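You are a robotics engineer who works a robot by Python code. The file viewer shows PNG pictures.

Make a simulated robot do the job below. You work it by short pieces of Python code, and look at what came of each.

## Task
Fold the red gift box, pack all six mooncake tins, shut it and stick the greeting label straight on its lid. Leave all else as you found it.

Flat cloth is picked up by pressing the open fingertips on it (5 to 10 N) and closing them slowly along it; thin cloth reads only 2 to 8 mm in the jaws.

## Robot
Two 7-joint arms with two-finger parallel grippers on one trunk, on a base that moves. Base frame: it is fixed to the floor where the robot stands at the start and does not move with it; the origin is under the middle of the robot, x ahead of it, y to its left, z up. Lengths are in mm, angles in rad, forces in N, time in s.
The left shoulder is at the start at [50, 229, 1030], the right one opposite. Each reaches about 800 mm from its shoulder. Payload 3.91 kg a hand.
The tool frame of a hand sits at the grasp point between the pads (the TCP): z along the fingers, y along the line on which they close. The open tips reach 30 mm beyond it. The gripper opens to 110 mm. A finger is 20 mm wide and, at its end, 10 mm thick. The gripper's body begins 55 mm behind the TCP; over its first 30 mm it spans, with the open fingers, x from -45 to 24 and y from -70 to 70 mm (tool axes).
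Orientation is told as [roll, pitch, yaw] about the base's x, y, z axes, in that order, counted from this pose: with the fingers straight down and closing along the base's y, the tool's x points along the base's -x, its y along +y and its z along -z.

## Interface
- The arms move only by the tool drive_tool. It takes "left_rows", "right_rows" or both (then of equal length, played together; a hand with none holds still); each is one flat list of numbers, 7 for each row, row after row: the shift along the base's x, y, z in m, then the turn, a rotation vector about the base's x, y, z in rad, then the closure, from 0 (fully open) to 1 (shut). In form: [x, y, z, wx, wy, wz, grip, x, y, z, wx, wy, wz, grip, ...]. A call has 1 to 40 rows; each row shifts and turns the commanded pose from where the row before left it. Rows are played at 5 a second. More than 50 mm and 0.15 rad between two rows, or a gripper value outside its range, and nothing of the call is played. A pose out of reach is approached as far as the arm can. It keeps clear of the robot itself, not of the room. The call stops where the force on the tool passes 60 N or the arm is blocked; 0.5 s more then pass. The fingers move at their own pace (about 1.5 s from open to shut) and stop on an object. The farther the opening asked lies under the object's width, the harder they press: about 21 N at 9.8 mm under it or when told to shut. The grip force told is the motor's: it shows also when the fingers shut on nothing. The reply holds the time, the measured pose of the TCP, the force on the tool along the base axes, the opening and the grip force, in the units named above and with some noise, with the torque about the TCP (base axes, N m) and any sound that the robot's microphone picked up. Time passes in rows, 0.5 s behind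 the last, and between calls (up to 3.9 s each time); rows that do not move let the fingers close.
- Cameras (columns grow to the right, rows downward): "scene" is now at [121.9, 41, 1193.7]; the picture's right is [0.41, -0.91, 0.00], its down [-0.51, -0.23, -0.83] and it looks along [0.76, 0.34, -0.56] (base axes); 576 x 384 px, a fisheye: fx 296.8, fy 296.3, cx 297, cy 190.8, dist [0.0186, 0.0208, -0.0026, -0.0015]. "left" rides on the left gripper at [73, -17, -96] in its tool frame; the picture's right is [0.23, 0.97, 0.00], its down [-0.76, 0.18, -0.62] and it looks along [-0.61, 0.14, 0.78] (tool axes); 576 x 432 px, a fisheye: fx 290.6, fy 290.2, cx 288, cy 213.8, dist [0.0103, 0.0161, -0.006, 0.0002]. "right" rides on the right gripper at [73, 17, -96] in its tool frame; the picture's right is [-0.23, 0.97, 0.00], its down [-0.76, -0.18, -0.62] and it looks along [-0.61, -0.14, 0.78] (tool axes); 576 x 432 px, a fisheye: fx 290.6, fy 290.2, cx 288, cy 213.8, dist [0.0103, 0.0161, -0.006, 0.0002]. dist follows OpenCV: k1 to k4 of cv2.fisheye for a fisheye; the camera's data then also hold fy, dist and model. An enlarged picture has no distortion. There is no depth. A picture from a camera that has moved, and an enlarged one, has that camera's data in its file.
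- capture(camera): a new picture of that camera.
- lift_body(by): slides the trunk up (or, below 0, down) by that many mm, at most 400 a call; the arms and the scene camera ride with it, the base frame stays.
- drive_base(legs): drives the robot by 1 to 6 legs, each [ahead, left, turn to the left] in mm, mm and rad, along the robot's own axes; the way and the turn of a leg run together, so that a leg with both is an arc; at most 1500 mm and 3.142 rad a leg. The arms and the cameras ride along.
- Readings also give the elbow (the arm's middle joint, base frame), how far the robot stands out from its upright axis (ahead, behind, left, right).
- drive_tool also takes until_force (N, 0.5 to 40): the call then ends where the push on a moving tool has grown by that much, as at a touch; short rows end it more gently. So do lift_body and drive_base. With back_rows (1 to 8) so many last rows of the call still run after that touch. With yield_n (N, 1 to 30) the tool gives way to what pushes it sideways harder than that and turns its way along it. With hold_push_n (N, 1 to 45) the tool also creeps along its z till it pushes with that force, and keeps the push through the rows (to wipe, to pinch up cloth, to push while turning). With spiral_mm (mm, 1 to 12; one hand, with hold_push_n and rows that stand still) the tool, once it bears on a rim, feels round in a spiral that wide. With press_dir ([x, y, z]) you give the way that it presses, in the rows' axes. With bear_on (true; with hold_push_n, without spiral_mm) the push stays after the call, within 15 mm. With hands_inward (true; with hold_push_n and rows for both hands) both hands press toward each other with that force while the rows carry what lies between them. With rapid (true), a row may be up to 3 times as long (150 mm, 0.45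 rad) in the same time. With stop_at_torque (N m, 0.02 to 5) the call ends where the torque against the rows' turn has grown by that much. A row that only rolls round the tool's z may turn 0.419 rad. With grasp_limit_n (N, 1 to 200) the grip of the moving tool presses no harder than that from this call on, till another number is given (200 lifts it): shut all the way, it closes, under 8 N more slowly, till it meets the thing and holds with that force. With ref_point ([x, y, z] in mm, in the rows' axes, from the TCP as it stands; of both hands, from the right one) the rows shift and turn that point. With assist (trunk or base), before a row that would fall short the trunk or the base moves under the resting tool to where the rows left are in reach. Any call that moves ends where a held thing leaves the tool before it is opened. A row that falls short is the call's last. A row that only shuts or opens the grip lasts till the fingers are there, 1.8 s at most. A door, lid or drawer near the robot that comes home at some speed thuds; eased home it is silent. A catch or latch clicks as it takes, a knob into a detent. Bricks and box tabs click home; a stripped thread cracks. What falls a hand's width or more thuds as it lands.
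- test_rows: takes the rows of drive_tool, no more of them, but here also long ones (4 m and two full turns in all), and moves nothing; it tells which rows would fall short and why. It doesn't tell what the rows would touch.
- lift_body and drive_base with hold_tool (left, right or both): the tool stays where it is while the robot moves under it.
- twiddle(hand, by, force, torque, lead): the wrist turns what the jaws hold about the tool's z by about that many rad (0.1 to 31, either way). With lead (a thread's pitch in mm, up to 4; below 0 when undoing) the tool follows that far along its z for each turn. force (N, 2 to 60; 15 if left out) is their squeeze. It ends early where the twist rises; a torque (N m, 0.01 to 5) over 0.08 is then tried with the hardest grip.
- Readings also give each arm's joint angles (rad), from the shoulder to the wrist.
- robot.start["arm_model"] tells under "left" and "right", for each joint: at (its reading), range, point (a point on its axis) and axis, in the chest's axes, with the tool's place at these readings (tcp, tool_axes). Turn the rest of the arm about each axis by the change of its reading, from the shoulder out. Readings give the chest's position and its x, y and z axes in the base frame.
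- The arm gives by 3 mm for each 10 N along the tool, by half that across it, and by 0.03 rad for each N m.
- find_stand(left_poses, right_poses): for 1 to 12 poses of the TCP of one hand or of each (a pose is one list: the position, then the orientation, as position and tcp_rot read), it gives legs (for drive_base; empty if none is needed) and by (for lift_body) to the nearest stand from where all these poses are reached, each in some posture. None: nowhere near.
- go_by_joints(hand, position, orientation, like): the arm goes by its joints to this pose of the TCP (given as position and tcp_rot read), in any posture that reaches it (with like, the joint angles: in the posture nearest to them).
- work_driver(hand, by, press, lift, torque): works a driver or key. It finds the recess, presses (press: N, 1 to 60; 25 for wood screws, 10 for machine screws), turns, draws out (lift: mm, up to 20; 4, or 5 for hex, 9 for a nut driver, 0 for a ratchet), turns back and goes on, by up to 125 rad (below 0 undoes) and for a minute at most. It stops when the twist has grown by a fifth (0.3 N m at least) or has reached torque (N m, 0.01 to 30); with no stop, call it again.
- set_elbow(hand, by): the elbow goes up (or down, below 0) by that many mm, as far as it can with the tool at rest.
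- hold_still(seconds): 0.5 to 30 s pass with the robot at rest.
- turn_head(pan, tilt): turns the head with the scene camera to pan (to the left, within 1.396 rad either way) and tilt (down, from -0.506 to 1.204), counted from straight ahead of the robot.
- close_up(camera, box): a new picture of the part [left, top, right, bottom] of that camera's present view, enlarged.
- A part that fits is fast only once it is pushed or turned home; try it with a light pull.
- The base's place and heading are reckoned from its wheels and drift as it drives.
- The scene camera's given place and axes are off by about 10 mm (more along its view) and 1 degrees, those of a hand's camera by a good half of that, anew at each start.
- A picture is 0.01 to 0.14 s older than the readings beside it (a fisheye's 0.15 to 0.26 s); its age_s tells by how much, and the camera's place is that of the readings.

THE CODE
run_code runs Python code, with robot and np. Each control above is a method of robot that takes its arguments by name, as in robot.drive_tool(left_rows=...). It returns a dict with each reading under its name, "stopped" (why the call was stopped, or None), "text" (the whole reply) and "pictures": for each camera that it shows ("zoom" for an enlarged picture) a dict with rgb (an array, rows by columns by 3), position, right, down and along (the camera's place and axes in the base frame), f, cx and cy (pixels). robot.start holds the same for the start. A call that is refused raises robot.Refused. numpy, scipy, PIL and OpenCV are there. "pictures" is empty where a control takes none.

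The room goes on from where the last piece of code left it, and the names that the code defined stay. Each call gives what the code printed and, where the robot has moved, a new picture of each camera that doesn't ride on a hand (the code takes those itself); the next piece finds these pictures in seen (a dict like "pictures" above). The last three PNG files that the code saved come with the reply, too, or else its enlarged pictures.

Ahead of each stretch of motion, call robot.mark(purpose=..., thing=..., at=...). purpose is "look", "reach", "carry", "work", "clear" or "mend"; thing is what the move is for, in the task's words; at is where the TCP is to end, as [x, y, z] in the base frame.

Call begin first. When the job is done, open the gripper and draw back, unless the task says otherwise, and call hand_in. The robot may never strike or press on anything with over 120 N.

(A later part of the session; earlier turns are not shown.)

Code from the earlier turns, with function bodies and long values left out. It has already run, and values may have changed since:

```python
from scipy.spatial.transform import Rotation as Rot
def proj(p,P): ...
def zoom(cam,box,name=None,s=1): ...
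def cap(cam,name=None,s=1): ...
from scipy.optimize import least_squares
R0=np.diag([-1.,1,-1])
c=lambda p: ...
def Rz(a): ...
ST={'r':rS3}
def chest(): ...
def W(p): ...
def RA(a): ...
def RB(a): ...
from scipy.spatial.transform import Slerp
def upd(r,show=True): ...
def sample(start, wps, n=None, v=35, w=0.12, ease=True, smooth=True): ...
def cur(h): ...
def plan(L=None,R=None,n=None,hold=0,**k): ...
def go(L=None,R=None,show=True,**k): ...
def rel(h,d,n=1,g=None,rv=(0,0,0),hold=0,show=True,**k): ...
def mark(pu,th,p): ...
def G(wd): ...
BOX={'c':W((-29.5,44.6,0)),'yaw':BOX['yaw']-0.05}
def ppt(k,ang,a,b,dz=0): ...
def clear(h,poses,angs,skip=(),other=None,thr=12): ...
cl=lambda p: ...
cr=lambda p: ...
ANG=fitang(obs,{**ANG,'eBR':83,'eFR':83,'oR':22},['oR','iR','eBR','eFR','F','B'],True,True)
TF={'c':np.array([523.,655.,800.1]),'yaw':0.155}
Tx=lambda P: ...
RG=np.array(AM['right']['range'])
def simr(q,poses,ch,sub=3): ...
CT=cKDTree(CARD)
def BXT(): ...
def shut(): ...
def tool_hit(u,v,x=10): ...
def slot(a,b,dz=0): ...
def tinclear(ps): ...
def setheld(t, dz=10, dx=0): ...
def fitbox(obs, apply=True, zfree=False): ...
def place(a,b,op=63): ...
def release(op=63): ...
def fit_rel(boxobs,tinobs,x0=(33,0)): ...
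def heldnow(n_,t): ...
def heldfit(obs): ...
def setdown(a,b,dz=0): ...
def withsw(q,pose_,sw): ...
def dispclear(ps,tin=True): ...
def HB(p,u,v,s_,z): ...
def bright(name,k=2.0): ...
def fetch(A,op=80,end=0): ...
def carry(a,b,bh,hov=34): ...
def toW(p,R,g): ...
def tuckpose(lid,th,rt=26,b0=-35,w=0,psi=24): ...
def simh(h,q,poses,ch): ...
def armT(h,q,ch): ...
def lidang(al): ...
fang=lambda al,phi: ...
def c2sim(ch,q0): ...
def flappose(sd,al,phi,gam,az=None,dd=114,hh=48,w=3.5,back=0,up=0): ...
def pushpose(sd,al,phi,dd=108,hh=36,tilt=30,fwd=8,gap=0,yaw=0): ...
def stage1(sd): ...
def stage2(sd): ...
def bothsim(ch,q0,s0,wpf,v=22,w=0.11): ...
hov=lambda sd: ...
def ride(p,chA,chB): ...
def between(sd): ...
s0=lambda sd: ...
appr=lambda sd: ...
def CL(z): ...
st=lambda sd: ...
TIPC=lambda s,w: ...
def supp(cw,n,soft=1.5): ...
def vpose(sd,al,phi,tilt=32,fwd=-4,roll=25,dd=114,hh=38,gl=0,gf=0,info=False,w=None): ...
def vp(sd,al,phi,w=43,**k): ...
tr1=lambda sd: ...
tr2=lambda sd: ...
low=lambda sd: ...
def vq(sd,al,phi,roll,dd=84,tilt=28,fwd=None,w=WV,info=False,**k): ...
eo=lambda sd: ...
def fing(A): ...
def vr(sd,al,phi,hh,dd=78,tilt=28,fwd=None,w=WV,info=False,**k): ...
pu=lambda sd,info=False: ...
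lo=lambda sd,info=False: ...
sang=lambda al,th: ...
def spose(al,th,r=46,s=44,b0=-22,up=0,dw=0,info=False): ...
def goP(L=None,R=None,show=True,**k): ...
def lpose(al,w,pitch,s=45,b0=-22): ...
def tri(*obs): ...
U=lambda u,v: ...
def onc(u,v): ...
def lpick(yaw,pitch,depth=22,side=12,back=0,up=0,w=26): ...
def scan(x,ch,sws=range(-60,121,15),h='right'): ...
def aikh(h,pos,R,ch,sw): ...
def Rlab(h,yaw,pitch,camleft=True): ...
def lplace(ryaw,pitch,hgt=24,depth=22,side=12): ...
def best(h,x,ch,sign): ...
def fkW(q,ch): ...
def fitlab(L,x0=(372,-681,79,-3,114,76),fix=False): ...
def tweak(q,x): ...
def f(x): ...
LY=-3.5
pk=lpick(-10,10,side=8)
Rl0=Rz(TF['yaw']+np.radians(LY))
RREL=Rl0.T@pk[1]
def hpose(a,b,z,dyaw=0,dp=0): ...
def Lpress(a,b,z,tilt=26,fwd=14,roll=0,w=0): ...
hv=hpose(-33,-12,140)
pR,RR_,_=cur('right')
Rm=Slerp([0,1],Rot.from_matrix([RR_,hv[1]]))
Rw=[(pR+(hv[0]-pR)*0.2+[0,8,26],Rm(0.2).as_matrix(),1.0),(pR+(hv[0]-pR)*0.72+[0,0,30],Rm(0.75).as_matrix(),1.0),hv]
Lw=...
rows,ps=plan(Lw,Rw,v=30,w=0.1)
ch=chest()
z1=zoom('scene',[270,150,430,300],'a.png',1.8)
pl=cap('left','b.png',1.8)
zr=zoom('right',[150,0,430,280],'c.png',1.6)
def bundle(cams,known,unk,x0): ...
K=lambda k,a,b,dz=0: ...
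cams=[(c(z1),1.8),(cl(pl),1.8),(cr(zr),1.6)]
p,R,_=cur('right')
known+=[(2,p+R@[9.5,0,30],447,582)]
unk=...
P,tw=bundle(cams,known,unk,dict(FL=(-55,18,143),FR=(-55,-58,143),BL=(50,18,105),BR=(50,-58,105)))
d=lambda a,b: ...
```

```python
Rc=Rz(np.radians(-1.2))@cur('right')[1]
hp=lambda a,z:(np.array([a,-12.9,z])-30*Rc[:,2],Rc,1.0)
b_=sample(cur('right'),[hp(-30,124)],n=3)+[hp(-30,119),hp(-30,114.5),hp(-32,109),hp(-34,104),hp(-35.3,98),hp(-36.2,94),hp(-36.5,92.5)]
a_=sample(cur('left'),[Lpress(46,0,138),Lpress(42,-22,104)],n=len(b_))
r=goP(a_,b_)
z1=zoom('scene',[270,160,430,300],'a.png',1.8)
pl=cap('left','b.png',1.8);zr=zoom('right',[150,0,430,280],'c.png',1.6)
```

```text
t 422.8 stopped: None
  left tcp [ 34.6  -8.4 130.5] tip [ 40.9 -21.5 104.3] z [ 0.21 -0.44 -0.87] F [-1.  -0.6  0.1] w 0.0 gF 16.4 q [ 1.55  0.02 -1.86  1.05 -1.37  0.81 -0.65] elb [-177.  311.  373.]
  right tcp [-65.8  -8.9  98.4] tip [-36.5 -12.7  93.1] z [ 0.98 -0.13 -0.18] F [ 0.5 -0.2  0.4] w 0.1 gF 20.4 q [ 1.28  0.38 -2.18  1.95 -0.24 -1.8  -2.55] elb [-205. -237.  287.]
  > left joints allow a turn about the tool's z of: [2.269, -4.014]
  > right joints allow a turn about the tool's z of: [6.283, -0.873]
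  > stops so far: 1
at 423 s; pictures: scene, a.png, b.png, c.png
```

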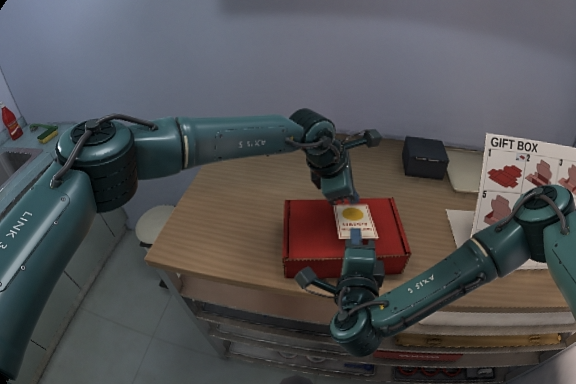

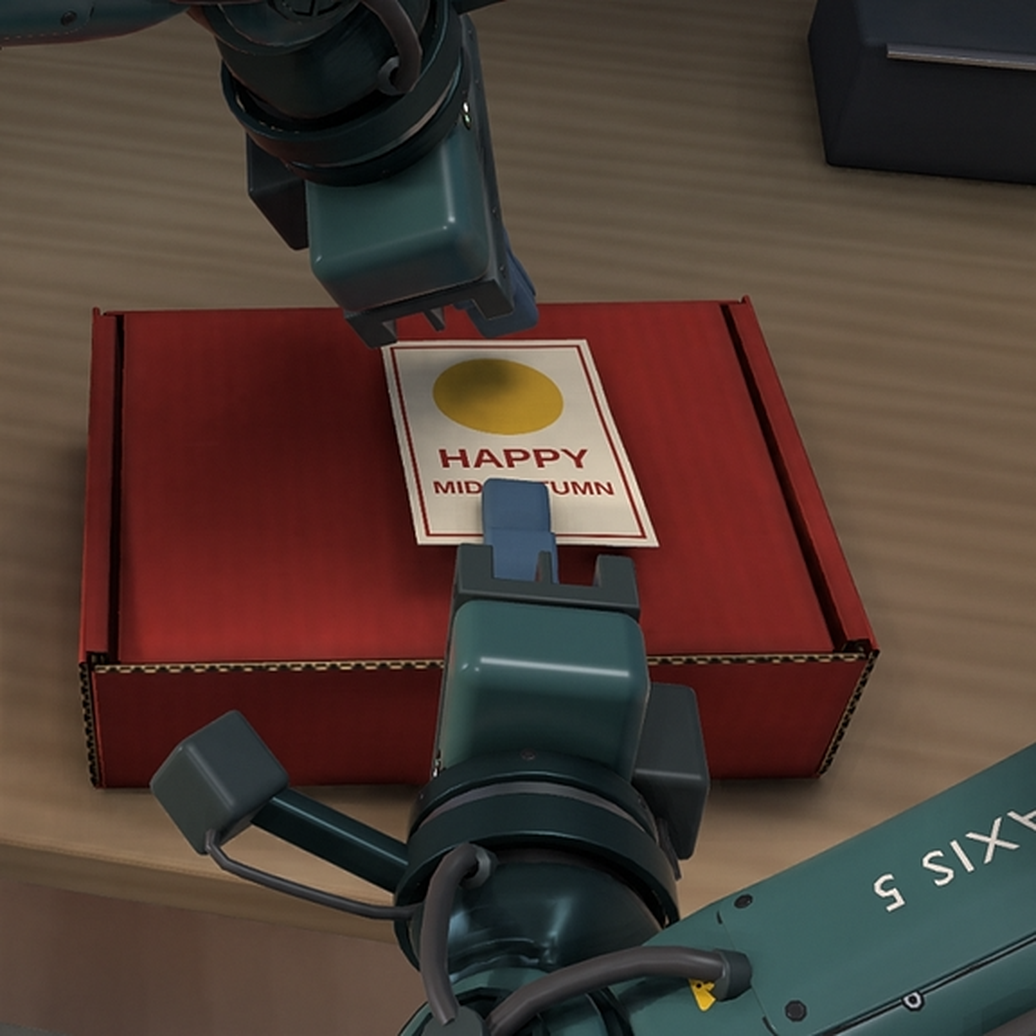

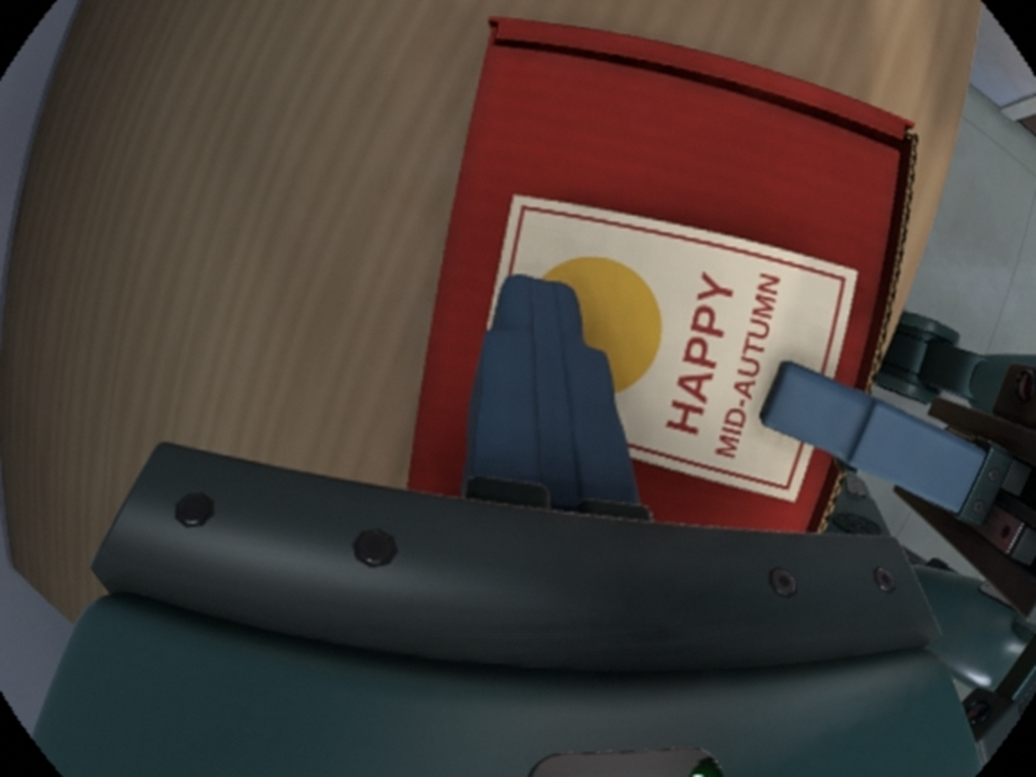

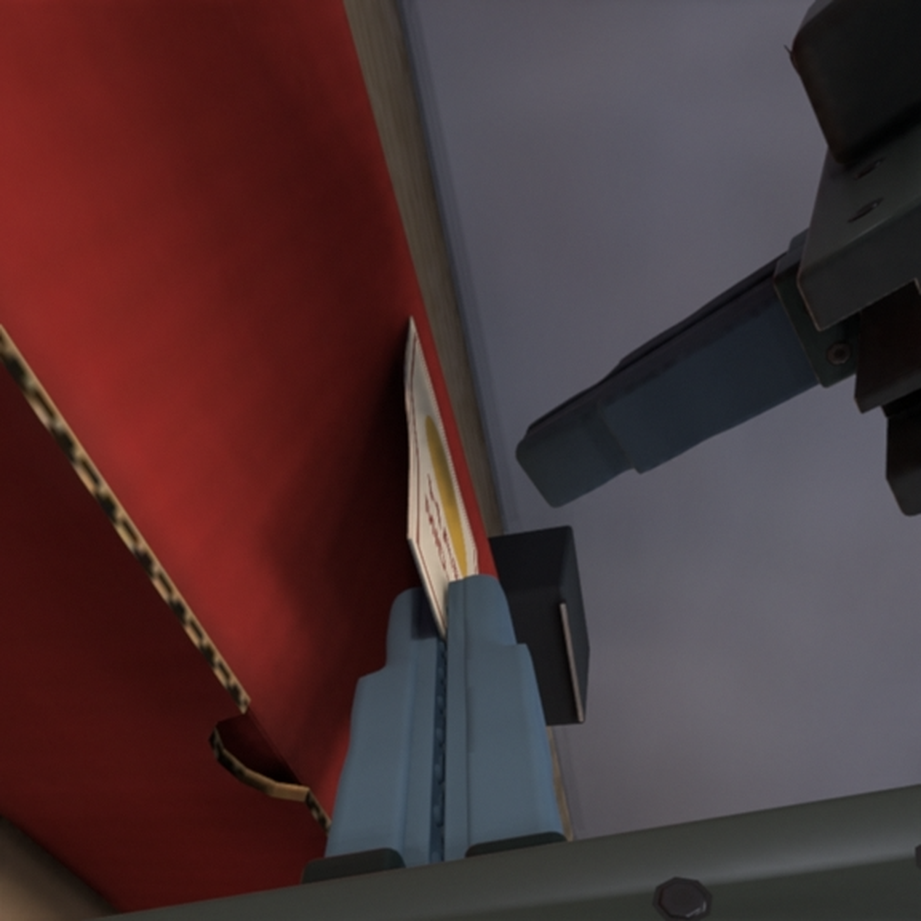

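```python
cams=[(c(z1),1.8),(cl(pl),1.8),(cr(zr),1.6)]
known=[(0,K('F',-152.5,121.5),92,668),(0,K('F',-152.5,-121.5),868,657),(0,K('F',-80,121.5,-1.4),105,786),(0,K('F',-80,-121.5,-1.4),816,777),(0,K('oL',80.5,198),96,309),(0,K('oR',80.5,-198),746,296),
(1,K('oR',-80.5,-198),912,124),(1,K('oR',80.5,-198),490,19)]
p,R,_=cur('right');known+=[(2,p+R@[9.5,0,30],447,582)]
unk=[(0,'FL',417,545),(0,'FR',659,546),(0,'BL',381,341),(0,'BR',585,339),(1,'BR',513,196),(1,'FR',857,269),(1,'FL',795,501),(2,'BL',411,317),(2,'FL',408,539)]
P,tw=bundle(cams,known,unk,dict(FL=(-55,18,96),FR=(-55,-58,96),BL=(57,18,76),BR=(57,-58,76)))
print('yaw of edges',[round(np.degrees(np.arctan2(d(*k)[1],d(*k)[0])),1) for k in(('BL','FL'),('BR','FR'),('FL','FR'),('BL','BR'))],[round(np.linalg.norm(d(*k)),1) for k in(('BL','FL'),('BR','FR'),('FL','FR'),('BL','BR'))])
```

```text
res [ 0.3 -0.2  0.2 -0.8 -0.5  0.7 -0.5 -0.   0.2 -0.1  0.6  0.2  0.2  0.
 -0.   0.1 -0.2 -0.2 -0.2  0.1 -0.2  0.  -0.  -0.   0.1 -0.  -0.   0.1
  0.1 -0.2 -0.2 -0.   0.   0.   0.2  0.2]
[[-3.  2.  3. -1. -3. -1.]
 [ 9.  9. -1. -2. -0. -1.]
 [ 1. -5. -1.  0. -0.  2.]]
{'FL': array([-52.2,  18.1,  94.9]), 'FR': array([-53.6, -58.7,  94.2]), 'BL': array([60.3, 17.4, 74.8]), 'BR': array([ 59. , -58.7,  75.1])}
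yaw of edges [np.float64(-0.4), np.float64(0.0), np.float64(89.0), np.float64(89.1)] [np.float64(114.3), np.float64(114.2), np.float64(76.8), np.float64(76.1)]
at 423 s; pictures: none, as the robot has not moved
```

```python
Rp=Lpress(0,0,0)[1];cq=supp(np.array([[x,y,30] for x in(-8.5,8.5) for y in(-9,9)])@Rp.T,np.array([0,0,-1.]));print(cq-30*Rp[:,2])
Lc=lambda a,b,z:(np.array([a,b,z])-cq,Rp,1.0)
mark('work','press the greeting label onto the lid',Lc(48,-20,75)[0])
r=go(L=[Lc(48,-20,84)],n=3,show=False)
r=go(L=[Lc(48,-20,68)],n=5,ease=False,until_force=5)
print('contact',(cur('left')[0]+cq).round(1))
zr=zoom('right',[150,0,430,280],'c.png',1.6)
```

```text
[-6.937403    7.51755557 -5.79276909]
t 425.5 stopped: stopped in row 5 (left hand): the force on the tool changed by as much as was asked; the commanded pose now lies on the row's line, as far along as the tool got
  left tcp [ 48.1 -15.1 107.8] tip [ 54.7 -28.4  81.7] z [ 0.22 -0.44 -0.87] F [-0.6 -0.2  1.7] w 0.0 gF 15.4 q [ 1.48 -0.04 -1.84  0.91 -1.36  0.79 -0.74] elb [-181.  292.  349.]
  right tcp [-64.5  -8.3  98.2] tip [-35.2 -12.1  93. ] z [ 0.98 -0.13 -0.17] F [ 0.2 -0.2 -0.1] w 0.1 gF 20.5 q [ 1.28  0.38 -2.18  1.95 -0.24 -1.8  -2.55] elb [-205. -237.  292.]
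  > left joints allow a turn about the tool's z of: [2.269, -3.84]
  > stops so far: 1
  > stopped in row 5 (left hand): the force on the tool changed by as much as was asked; the commanded pose now lies on the row's line, as far along as the tool got
contact [ 47.7 -20.8  75.8]
at 426 s; pictures: scene, c.png
```

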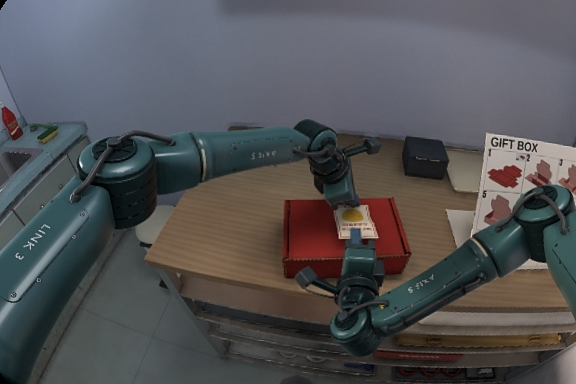

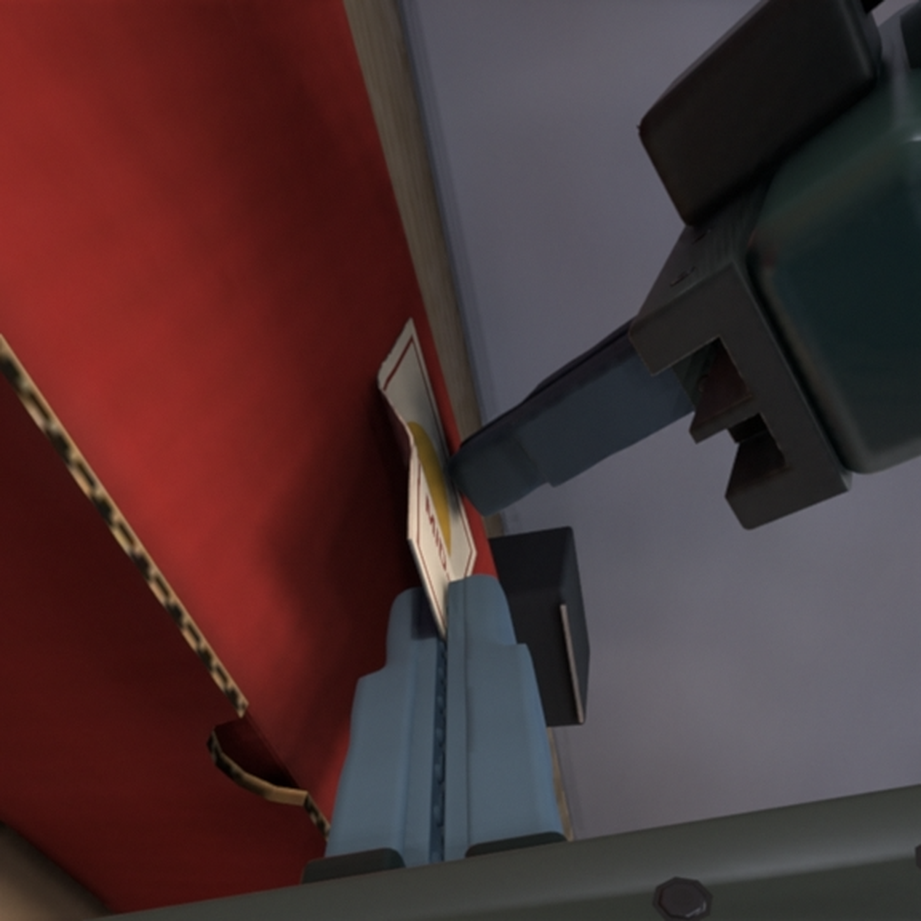

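```python
r=upd(robot.drive_tool(left_rows=[0,0,0,0,0,0,1.0]*3,hold_push_n=5,press_dir=[0,0,-1],bear_on=True))
p,R,_=cur('right')
mark('clear','let go of the greeting label',p+[-36,0,6])
r=goP(None,[(p+[-1,0,1.5],R,G(10)),(p+[-2,0,3],R,G(10)),(p+[-3,0,3],R,G(10))]+[(p+[-x,0,3],R,G(10)) for x in(8,16,24,31,35)],until_force=8)
zr=zoom('right',[150,0,430,280],'c.png',1.6);z1=zoom('scene',[270,160,430,300],'a.png',1.8)
```

```text
t 426.4 stopped: None
  left tcp [ 47.9 -15.9 106.5] tip [ 54.5 -29.2  80.5] z [ 0.22 -0.44 -0.87] F [-2.2  0.9  4.2] w 0.0 gF 16.4 q [ 1.48 -0.04 -1.84  0.9  -1.36  0.79 -0.75] elb [-180.  292.  348.]
  right tcp [-64.3  -8.3  98.2] tip [-35.  -12.1  93. ] z [ 0.98 -0.13 -0.17] F [ 2.5 -0.1 -1.1] w 0.1 gF 21.1 q [ 1.28  0.38 -2.18  1.94 -0.24 -1.8  -2.55] elb [-205. -237.  292.]
  > left joints allow a turn about the tool's z of: [2.269, -3.84]
  > stops so far: 1
t 428.7 stopped: None
  left tcp [ 48.  -15.9 106.3] tip [ 54.6 -29.2  80.3] z [ 0.22 -0.44 -0.87] F [-2.6  2.4  5.1] w 0.0 gF 16.2 q [ 1.47 -0.04 -1.84  0.9  -1.36  0.79 -0.75] elb [-180.  292.  348.]
  right tcp [-101.1   -8.2  101.5] tip [-71.8 -12.   96.3] z [ 0.98 -0.13 -0.17] F [-1.1 -0.2  0. ] w 10.0 gF 0.1 q [ 1.26  0.38 -2.21  2.04 -0.27 -1.92 -2.56] elb [-206. -234.  284.]
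  > right joints allow a turn about the tool's z of: [6.283, -0.873]
  > stops so far: 1
at 429 s; pictures: scene, c.png, a.png
```

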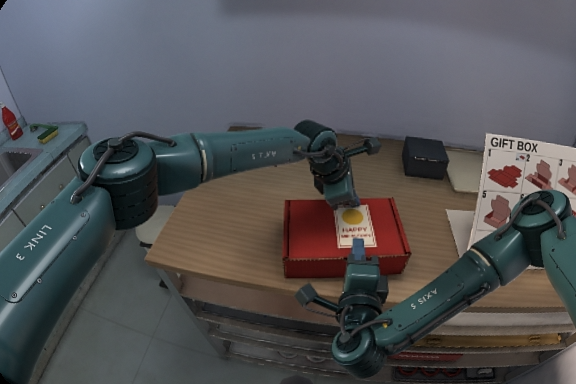

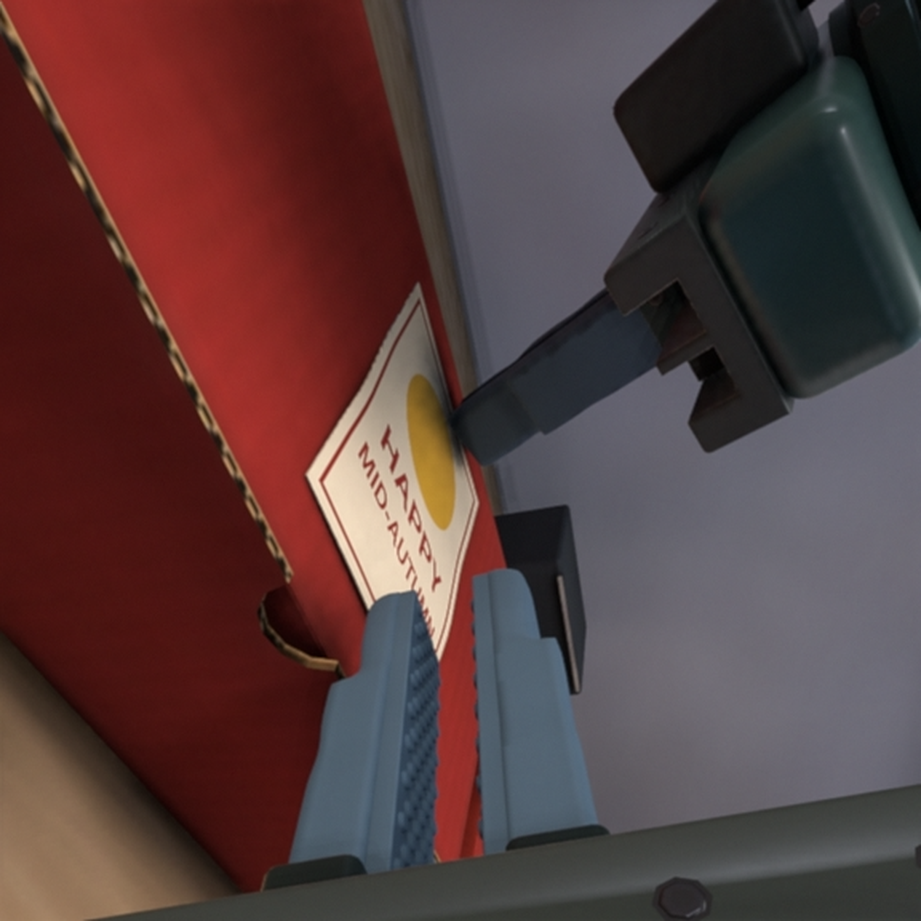

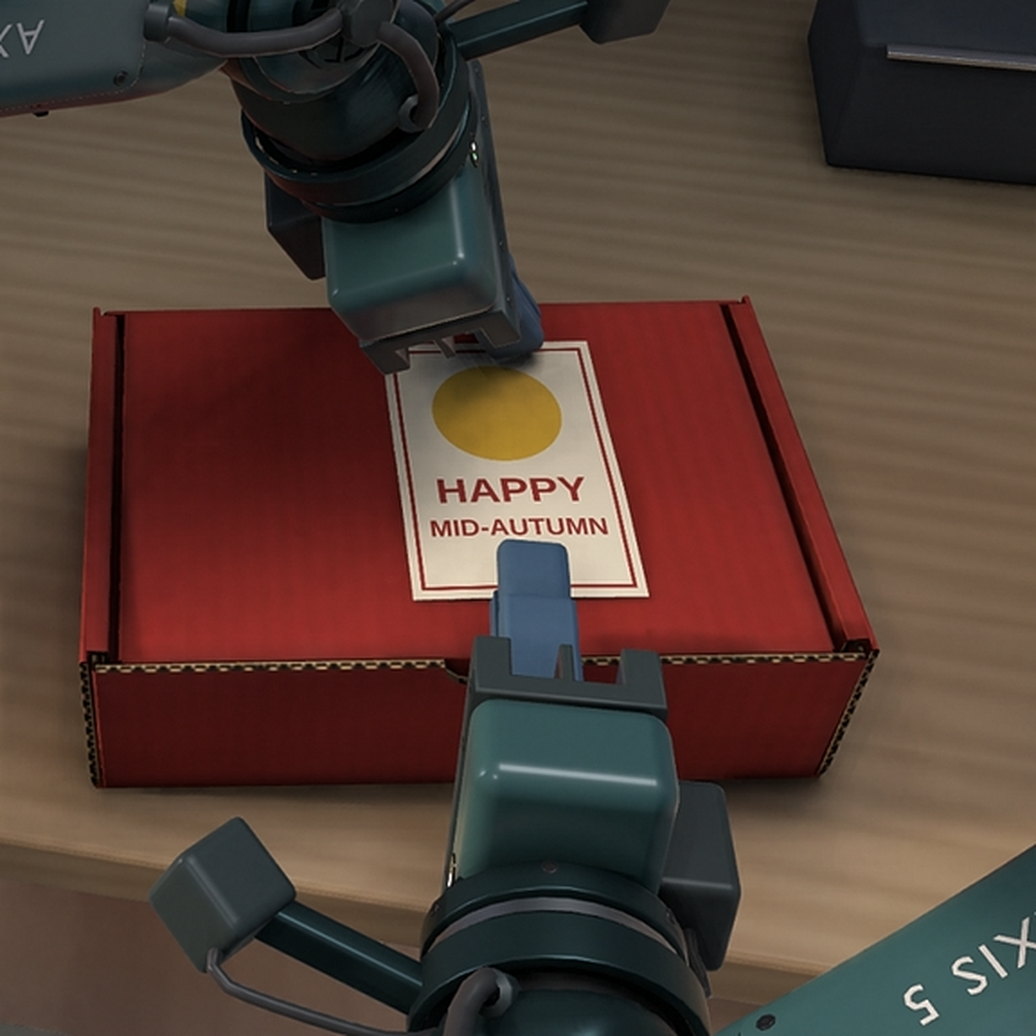

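```python
Rr=Rz(np.radians(8))@RB(-45)@Rz(np.radians(-90))@R0;rest=(np.array([-35,-195,205.])-30*Rr[:,2],Rr,G(40))
p,R,g=cur('right');Rm=Slerp([0,1],Rot.from_matrix([R,Rr]))
Rw=[(p+[-8,-45,48],Rm(0.25).as_matrix(),G(20)),(p+[0,-125,95],Rm(0.65).as_matrix(),G(35)),rest]
ps=sample(cur('right'),Rw,v=30,w=0.12);P_=[toW(*x) for x in ps];Q,Er=simr(ST['r']['right_joint angles'],[x[:2] for x in P_],chest());mg=np.minimum(Q-RG[:,0],RG[:,1]-Q)
print(len(ps),Er.max().round(1),mg.min(0).round(2),Q[-1].round(2));dispclear(P_,False);clear('right',ps,ANG,thr=12,other=cur('left'))
t=np.linspace(0,1,20)[:,None];print(np.round([CT.query(a[1]+(a[2]-a[1])*t)[0].min() for a in(armT('right',q,chest())[0] for q in Q)]))
clear('left',[Lc(-52,-48,75),Lc(50,-48,75)],ANG,thr=-5,other=rest)
```

```text
10 100.3 [0.84 0.83 0.08 0.05 2.33 0.12 0.05] [ 2.12  0.88 -2.49  2.27  0.54 -0.88 -2.95]
hand-dispenser 264@9 hand-card 97@9
   clear
[259. 273. 294. 319. 336. 339. 329. 316. 303. 298.]
   clear
at 429 s; pictures: none, as the robot has not moved
```

```python
for tp,yaw,pit in(((-30,-190,150),-5,15),((0,-200,170),0,18),((-60,-200,130),0,12),((-50,-170,130),-7,10)):
    Rr=Rz(np.radians(yaw))@RB(-(90-pit))@Rz(np.radians(-90))@R0;rest=(np.array(tp,float)-30*Rr[:,2],Rr,G(40))
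    Rm=Slerp([0,1],Rot.from_matrix([R,Rr]));Rw=[(p+[-3,-45,28],Rm(0.25).as_matrix(),G(20)),rest]
    ps=sample(cur('right'),Rw,v=30,w=0.12);P_=[toW(*x) for x in ps];Q,Er=simr(ST['r']['right_joint angles'],[x[:2] for x in P_],chest());mg=np.minimum(Q-RG[:,0],RG[:,1]-Q)
    print(tp,len(ps),Er.max().round(1),mg.min(0).round(2),Q[-1].round(2));dispclear(P_,False);clear('right',ps,ANG,thr=12,other=cur('left'))
    print(np.round([CT.query(a[1]+(a[2]-a[1])*t)[0].min() for a in(armT('right',q,chest())[0] for q in Q)]))
    clear('left',[Lc(-52,-48,75),Lc(0,-48,75),Lc(50,-48,75)],ANG,thr=-5,other=rest)
```

```text
(-30, -190, 150) 8 0.4 [1.27 0.83 0.12 0.22 2.5  0.1  0.44] [ 1.69  1.05 -2.45  2.23 -0.37 -1.29 -2.55]
hand-dispenser 253@7 hand-card 84@7
   clear
[259. 270. 285. 298. 304. 298. 278. 266.]
   ('body', 'other') rows 0 - 0 min (0, 34.1)
   ('cam', 'other') rows 0 - 0 min (0, 34.2)
(0, -200, 170) 9 0.5 [1.13 0.83 0.11 0.19 2.55 0.11 0.36] [ 1.84  1.13 -2.45  2.17 -0.28 -1.   -2.64]
hand-dispenser 227@8 hand-card 72@8
   clear
[259. 272. 288. 302. 308. 300. 280. 256. 243.]
   ('cam', 'other') rows 0 - 0 min (0, 6.3)
(-60, -200, 130) 8 0.5 [1.32 0.83 0.   0.24 2.22 0.1  0.44] [ 1.65  1.14 -2.56  2.23 -0.65 -1.26 -2.46]
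hand-dispenser 275@7 hand-card 76@7
   clear
[259. 271. 286. 297. 301. 293. 277. 269.]
   clear
(-50, -170, 130) 7 0.3 [1.42 0.82 0.11 0.27 2.4  0.09 0.44] [ 1.54  0.91 -2.46  2.21 -0.46 -1.55 -2.46]
hand-dispenser 271@6 hand-card 103@6
   clear
[258. 269. 281. 292. 295. 288. 279.]
   ('body', 'other') rows 0 - 0 min (0, 14.3)
at 429 s; pictures: none, as the robot has not moved
```

```python
Rr=Rz(np.radians(-4))@RB(-76)@Rz(np.radians(-90))@R0;rest=(np.array([-42,-195,142.])-30*Rr[:,2],Rr,G(60))
Rm=Slerp([0,1],Rot.from_matrix([R,Rr]))
mark('clear','greeting label',rest[0])
r=go(R=[(p+[-3,-45,28],Rm(0.25).as_matrix(),G(20)),rest],v=30,w=0.12)
mark('work','smooth the greeting label down',Lc(-50,-20,75)[0])
r=rel('left',(-32,0,0),n=5,hold_push_n=5,press_dir=[0,0,-1],bear_on=True)
print('contact',(cur('left')[0]+cq).round(1))
z1=zoom('scene',[270,160,430,300],'a.png',1.8);zr=zoom('right',[120,0,330,200],'c.png',1.6)
```

```text
t 431.2 stopped: None
  left tcp [ 48.  -15.9 106.3] tip [ 54.6 -29.2  80.3] z [ 0.22 -0.44 -0.87] F [-1.6  0.5  5.1] w 0.0 gF 16.0 q [ 1.47 -0.05 -1.84  0.89 -1.36  0.79 -0.75] elb [-179.  288.  350.]
  right tcp [ -67.9 -192.8  148.5] tip [ -38.9 -195.   141.3] z [ 0.97 -0.07 -0.24] F [0.2 0.  0.6] w 59.7 gF 0.1 q [ 1.47  1.15 -2.25  2.23 -0.48 -1.25 -2.63] elb [-344. -412.  362.]
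  > right joints allow a turn about the tool's z of: [5.934, -0.524]
  > stops so far: 1
t 432.6 stopped: None
  left tcp [ 20.9 -15.3 106.2] tip [ 27.8 -28.8  80.3] z [ 0.23 -0.45 -0.86] F [ 5.4 -0.6  4.3] w 0.0 gF 16.1 q [ 1.52  0.02 -1.9   1.1  -1.45  0.72 -0.56] elb [-178.  309.  364.]
  right tcp [ -69.3 -192.5  149.9] tip [ -40.3 -194.6  142.7] z [ 0.97 -0.07 -0.24] F [-0.4  0.1  0.4] w 59.7 gF 0.1 q [ 1.47  1.15 -2.25  2.23 -0.47 -1.25 -2.63] elb [-344. -412.  362.]
  > left joints allow a turn about the tool's z of: [2.443, -3.665]
  > stops so far: 1
contact [ 20.5 -21.   74.2]
at 433 s; pictures: scene, a.png, c.png
```

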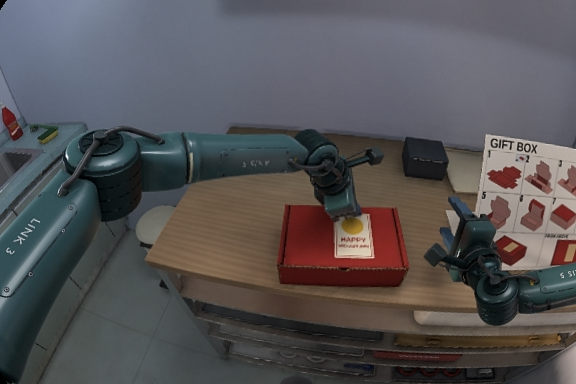

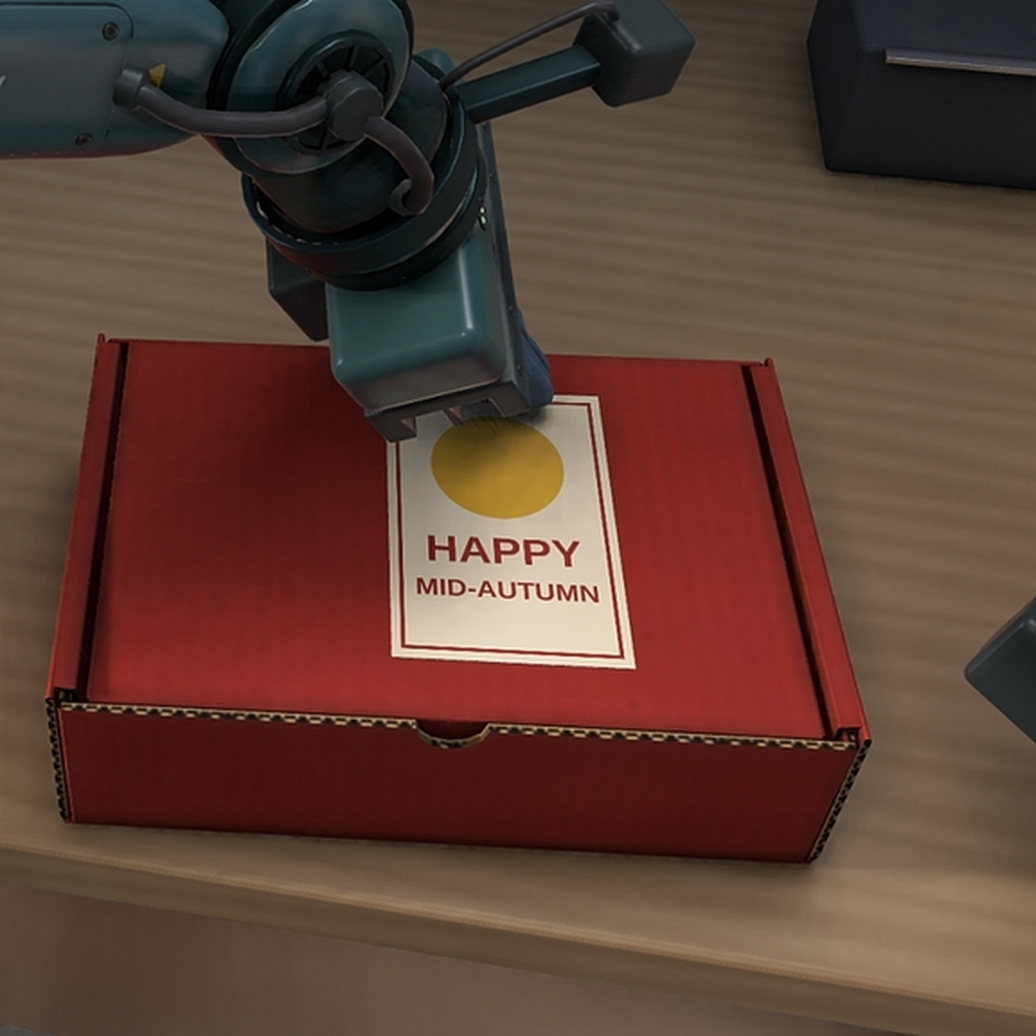

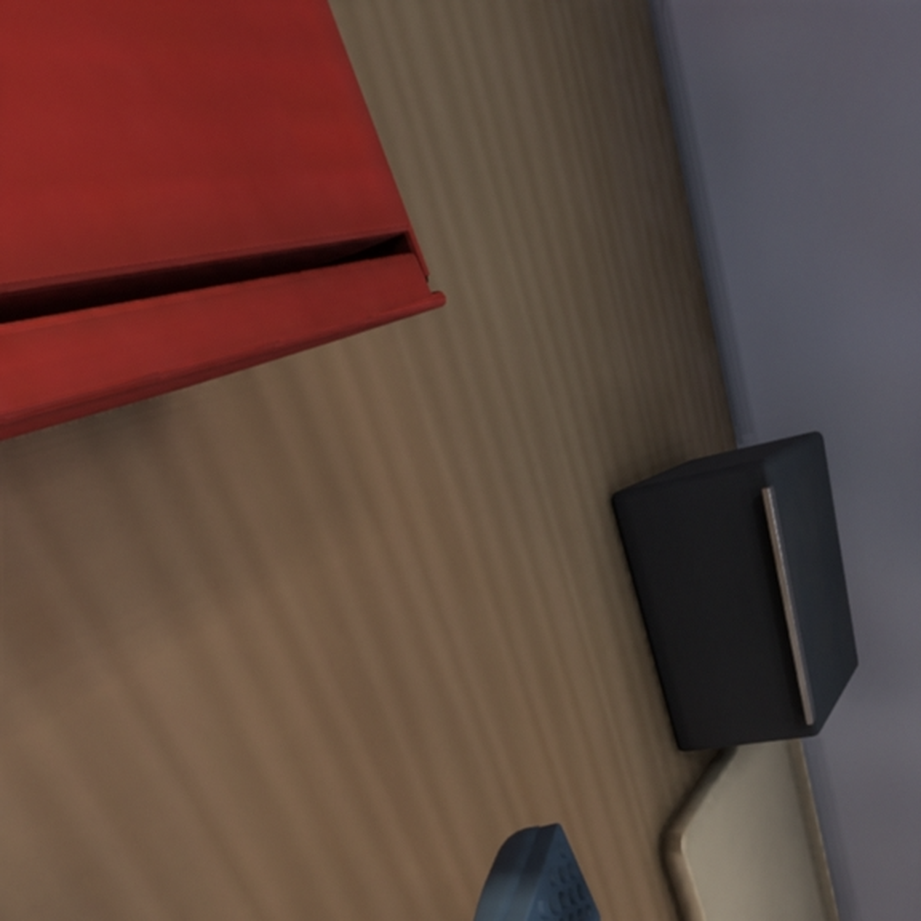

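```python
Sc=tweak(c(z1),tw[0]);Sc['cam']='x'
fitbox([(Sc,1.8,K('F',-152.5,121.5),58,704),(Sc,1.8,K('F',-152.5,-121.5),860,745),(Sc,1.8,K('F',-80,121.5,-1.4),70,821),(Sc,1.8,K('F',-80,-121.5,-1.4),808,863),(Sc,1.8,K('oL',80.5,198),102,335),(Sc,1.8,K('oR',80.5,-198),770,359)])
print(Tx(BOX['c']).round(0),np.degrees(BOX['yaw']-TF['yaw']).round(1),'corners u',[Tx(W((-81,s*126,0)))[0].round(0) for s in(1,-1)])
print([HB(Sc,u,v,1.8,z).round(1) for u,v,z in((391,656,74.3),(636,669,74.3),(597,396,75.7))])
Rp=cur('left')[1];cq=supp(np.array([[x,y,30] for x in(-8.5,8.5) for y in(-9,9)])@Rp.T,np.array([0,0,-1.]));print('contact',(cur('left')[0]+cq).round(1))
DAB=[(51,7),(51,-47),(35,-20),(22,-44),(9,4),(-4,-44),(-17,4),(-30,-20),(-46,-47),(-46,7)]
clear('left',[Lc(a,b,75) for a,b in DAB],ANG,thr=-5,other=cur('right'))
```

```text
da,db,mrad,dz [-20.8   4.5 -77.9   0. ] res [ 1. -0. -1. -0.  3.  1. -3.  0. -0. -0.  1.  0.]
[ 122. -440.    0.] 3.6 corners u [np.float64(33.0), np.float64(49.0)]
[array([-58.4,  18.3,  74.3]), array([-58.8, -58.2,  74.3]), array([ 57.5, -58.5,  75.7])]
contact [ 43.5 -22.5  74.3]
   ('cam', 'other') rows 8 - 8 min (8, 29.9)
at 433 s; pictures: none, as the robot has not moved
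```

```python
mark('mend','slide the gift box back from the table edge',cur('left')[0]+[40,0,0])
r=rel('left',(44,0,0),n=6,hold_push_n=5,press_dir=[0,0,-1],bear_on=True)
z1=zoom('scene',[270,160,430,300],'a.png',1.8)
```

```text
t 434.2 stopped: None
  left tcp [ 81.2 -16.5 107. ] tip [ 88.8 -29.3  80.9] z [ 0.25 -0.43 -0.87] F [-4.5 -0.2  3.9] w 0.0 gF 16.1 q [ 1.44 -0.09 -1.81  0.79 -1.34  0.82 -0.83] elb [-181.  256.  345.]
  right tcp [ -32.7 -199.8  150.7] tip [  -3.6 -199.7  143.5] z [ 0.97  0.   -0.24] F [0.1 1.4 0. ] w 59.7 gF 0.1 q [ 1.47  1.15 -2.25  2.23 -0.47 -1.25 -2.63] elb [-290. -440.  362.]
  > left joints allow a turn about the tool's z of: [2.094, -4.189]
  > stops so far: 1
at 434 s; pictures: scene, a.png
```

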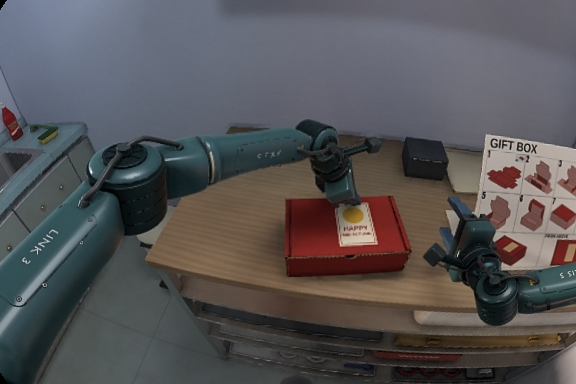

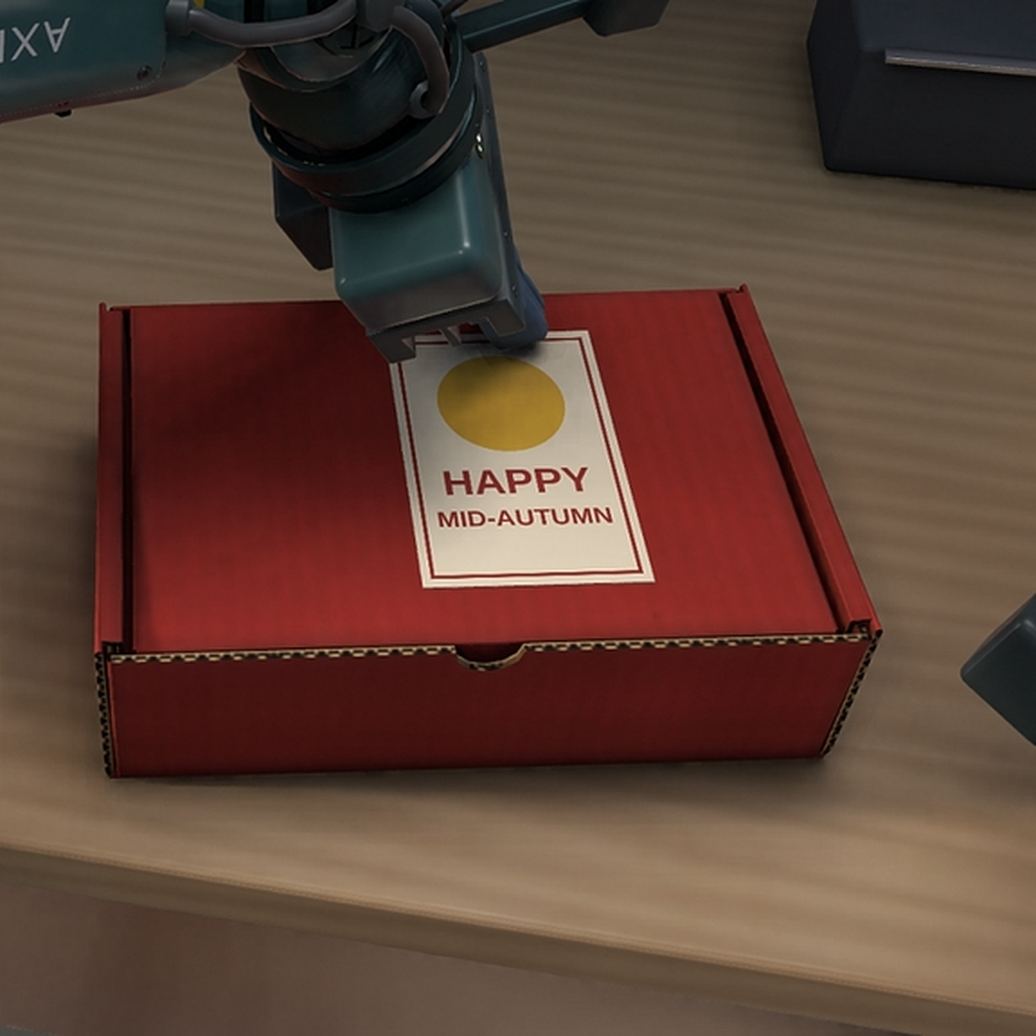

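```python
Sc=tweak(c(z1),tw[0])
fitbox([(Sc,1.8,K('F',-152.5,121.5),108,659),(Sc,1.8,K('F',-152.5,-121.5),872,637),(Sc,1.8,K('F',-80,121.5,-1.4),119,776),(Sc,1.8,K('F',-80,-121.5,-1.4),821,757),(Sc,1.8,K('oL',80.5,198),104,305),(Sc,1.8,K('oR',80.5,-198),745,285)])
Rp=cur('left')[1];cq=supp(np.array([[x,y,30] for x in(-8.5,8.5) for y in(-9,9)])@Rp.T,np.array([0,0,-1.]));print('contact',(cur('left')[0]+cq).round(1))
mark('work','press the greeting label down all over',Lc(-46,7,75)[0])
r=rel('left',(-2,0,10),n=2,show=False)
def dab(a,b):
    zs=74.8+a*0.015
    r=go(L=[Lc(a,b,zs+5.5)],v=25,ease=False,show=False)
    rows=[float(x) for i in range(7) for x in[0,0,-0.0018,0,0,0,1.0]]+[0,0,0.005,0,0,0,1.0]*2
    r=upd(robot.drive_tool(left_rows=rows,until_force=4.5,back_rows=2),False)
    print((a,b),r['time_s'],(cur('left')[0]+cq).round(1),r['stopped'],[l for l in r['text'].split('\n') if 'touch' in l or 'heard' in l][:2])
for a,b in DAB[:3]: dab(a,b)
z1=zoom('scene',[270,160,430,300],'a.png',1.8)
```

```text
da,db,mrad,dz [28.5 -5.9 92.8  0. ] res [ 1. -1.  0. -1. -0.  2. -2.  1. -0. -0.  1.  1.]
contact [ 51.  -21.4  75.1]
(51, 7) 439.1 [50.4  8.3 85.3] None ['a touch in row 7; it went on from row 8']
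(51, -47) 443.1 [ 49.9 -49.2  86. ] None ['a touch in row 6; it went on from row 8']
(35, -20) 446.3 [ 36.3 -18.4  85. ] None ['a touch in row 6; it went on from row 8']
at 446 s; pictures: scene, a.png
```

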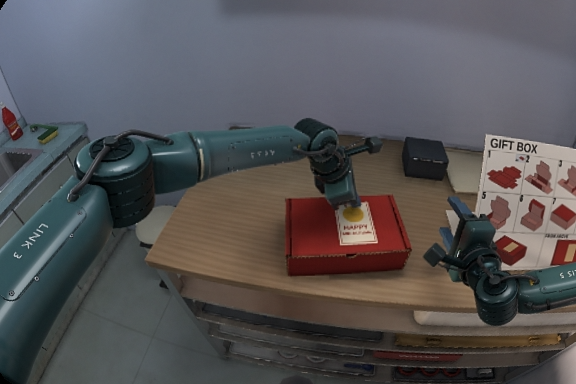

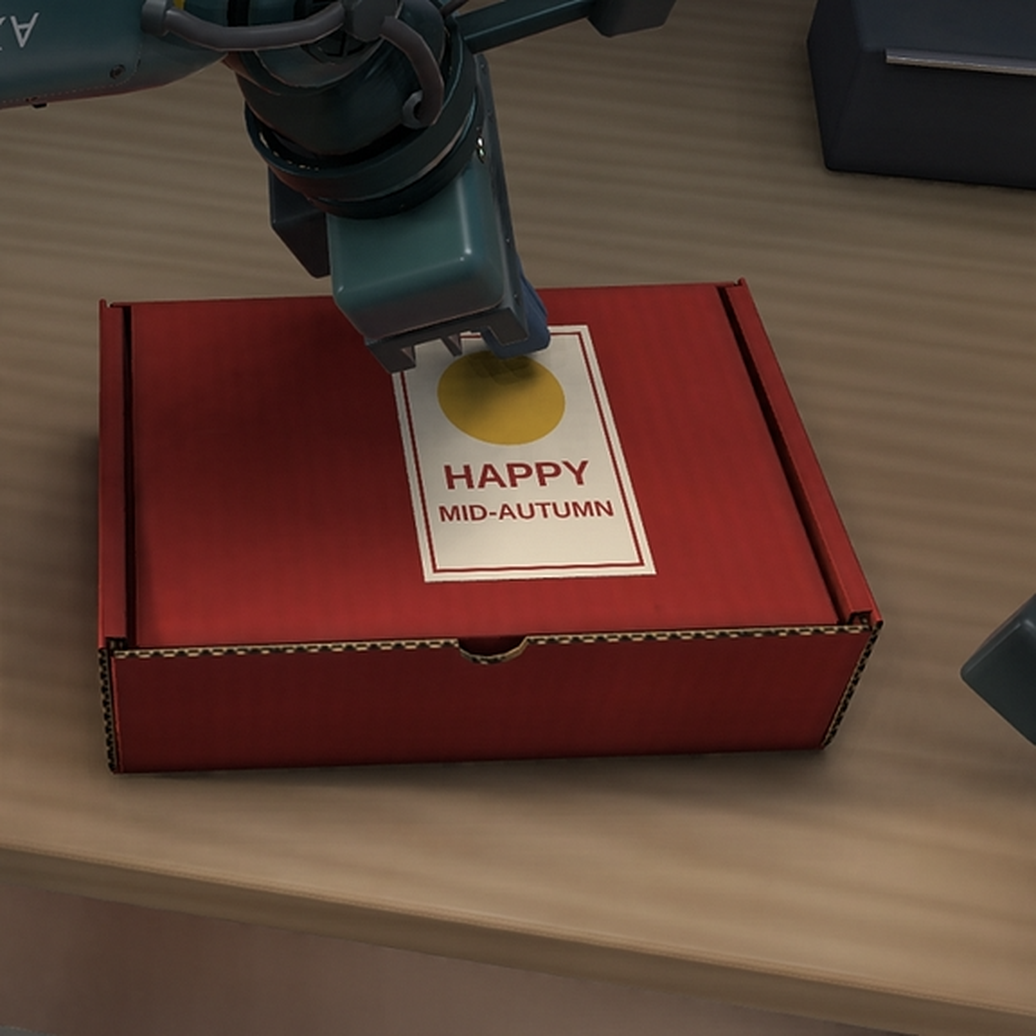

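```python
Sc=tweak(c(z1),tw[0])
fitbox([(Sc,1.8,K('F',-152.5,121.5),111,654),(Sc,1.8,K('F',-152.5,-121.5),873,628),(Sc,1.8,K('F',-80,121.5,-1.4),122,772),(Sc,1.8,K('F',-80,-121.5,-1.4),821,748),(Sc,1.8,K('oL',80.5,198),103,301),(Sc,1.8,K('oR',80.5,-198),743,279)])
def dab(a,b):
    zs=74.8+a*0.015
    r=go(L=[Lc(a,b,zs+4.5)],v=25,ease=False,show=False)
    rows=[float(x) for i in range(8) for x in[0,0,-0.002,0,0,0,1.0]]+[0,0,0.005,0,0,0,1.0]*2
    r=upd(robot.drive_tool(left_rows=rows,until_force=4.5,back_rows=2),False)
    print((a,b),r['time_s'],(cur('left')[0]+cq).round(1),r['stopped'],[l for l in r['text'].split('\n') if 'touch' in l or 'heard' in l][:2])
for a,b in[(22,-44),(9,4),(-4,-44),(-17,4),(-31,-20),(-48,-46),(-48,7)]: dab(a,b)
z1=zoom('scene',[270,160,430,300],'a.png',1.8);pl=cap('left','b.png',1.8)
```

```text
da,db,mrad,dz [ 2.7 -0.5  7.   0. ] res [ 2. -1. -0. -1. -1.  1. -2.  1.  0.  0.  1.  0.]
(22, -44) 449.5 [ 22.4 -43.1  84.8] None ['a touch in row 5; it went on from row 9']
(9, 4) 452.8 [ 9.3  2.9 82.3] None ['a touch in row 6; it went on from row 9']
(-4, -44) 456.2 [ -5.  -43.6  82.5] None ['a touch in row 7; it went on from row 9']
(-17, 4) 459.4 [-18.7   4.   82.4] None ['a touch in row 6; it went on from row 9']
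(-31, -20) 462.8 [-29.5 -20.5  82. ] None ['a touch in row 6; it went on from row 9']
(-48, -46) 466.9 [-48.3 -46.3  80.3] None ['a touch in row 6; it went on from row 9']
(-48, 7) 470.4 [-49.    5.6  81.9] None ['a touch in row 6; it went on from row 9']
at 470 s; pictures: scene, a.png, b.png
```

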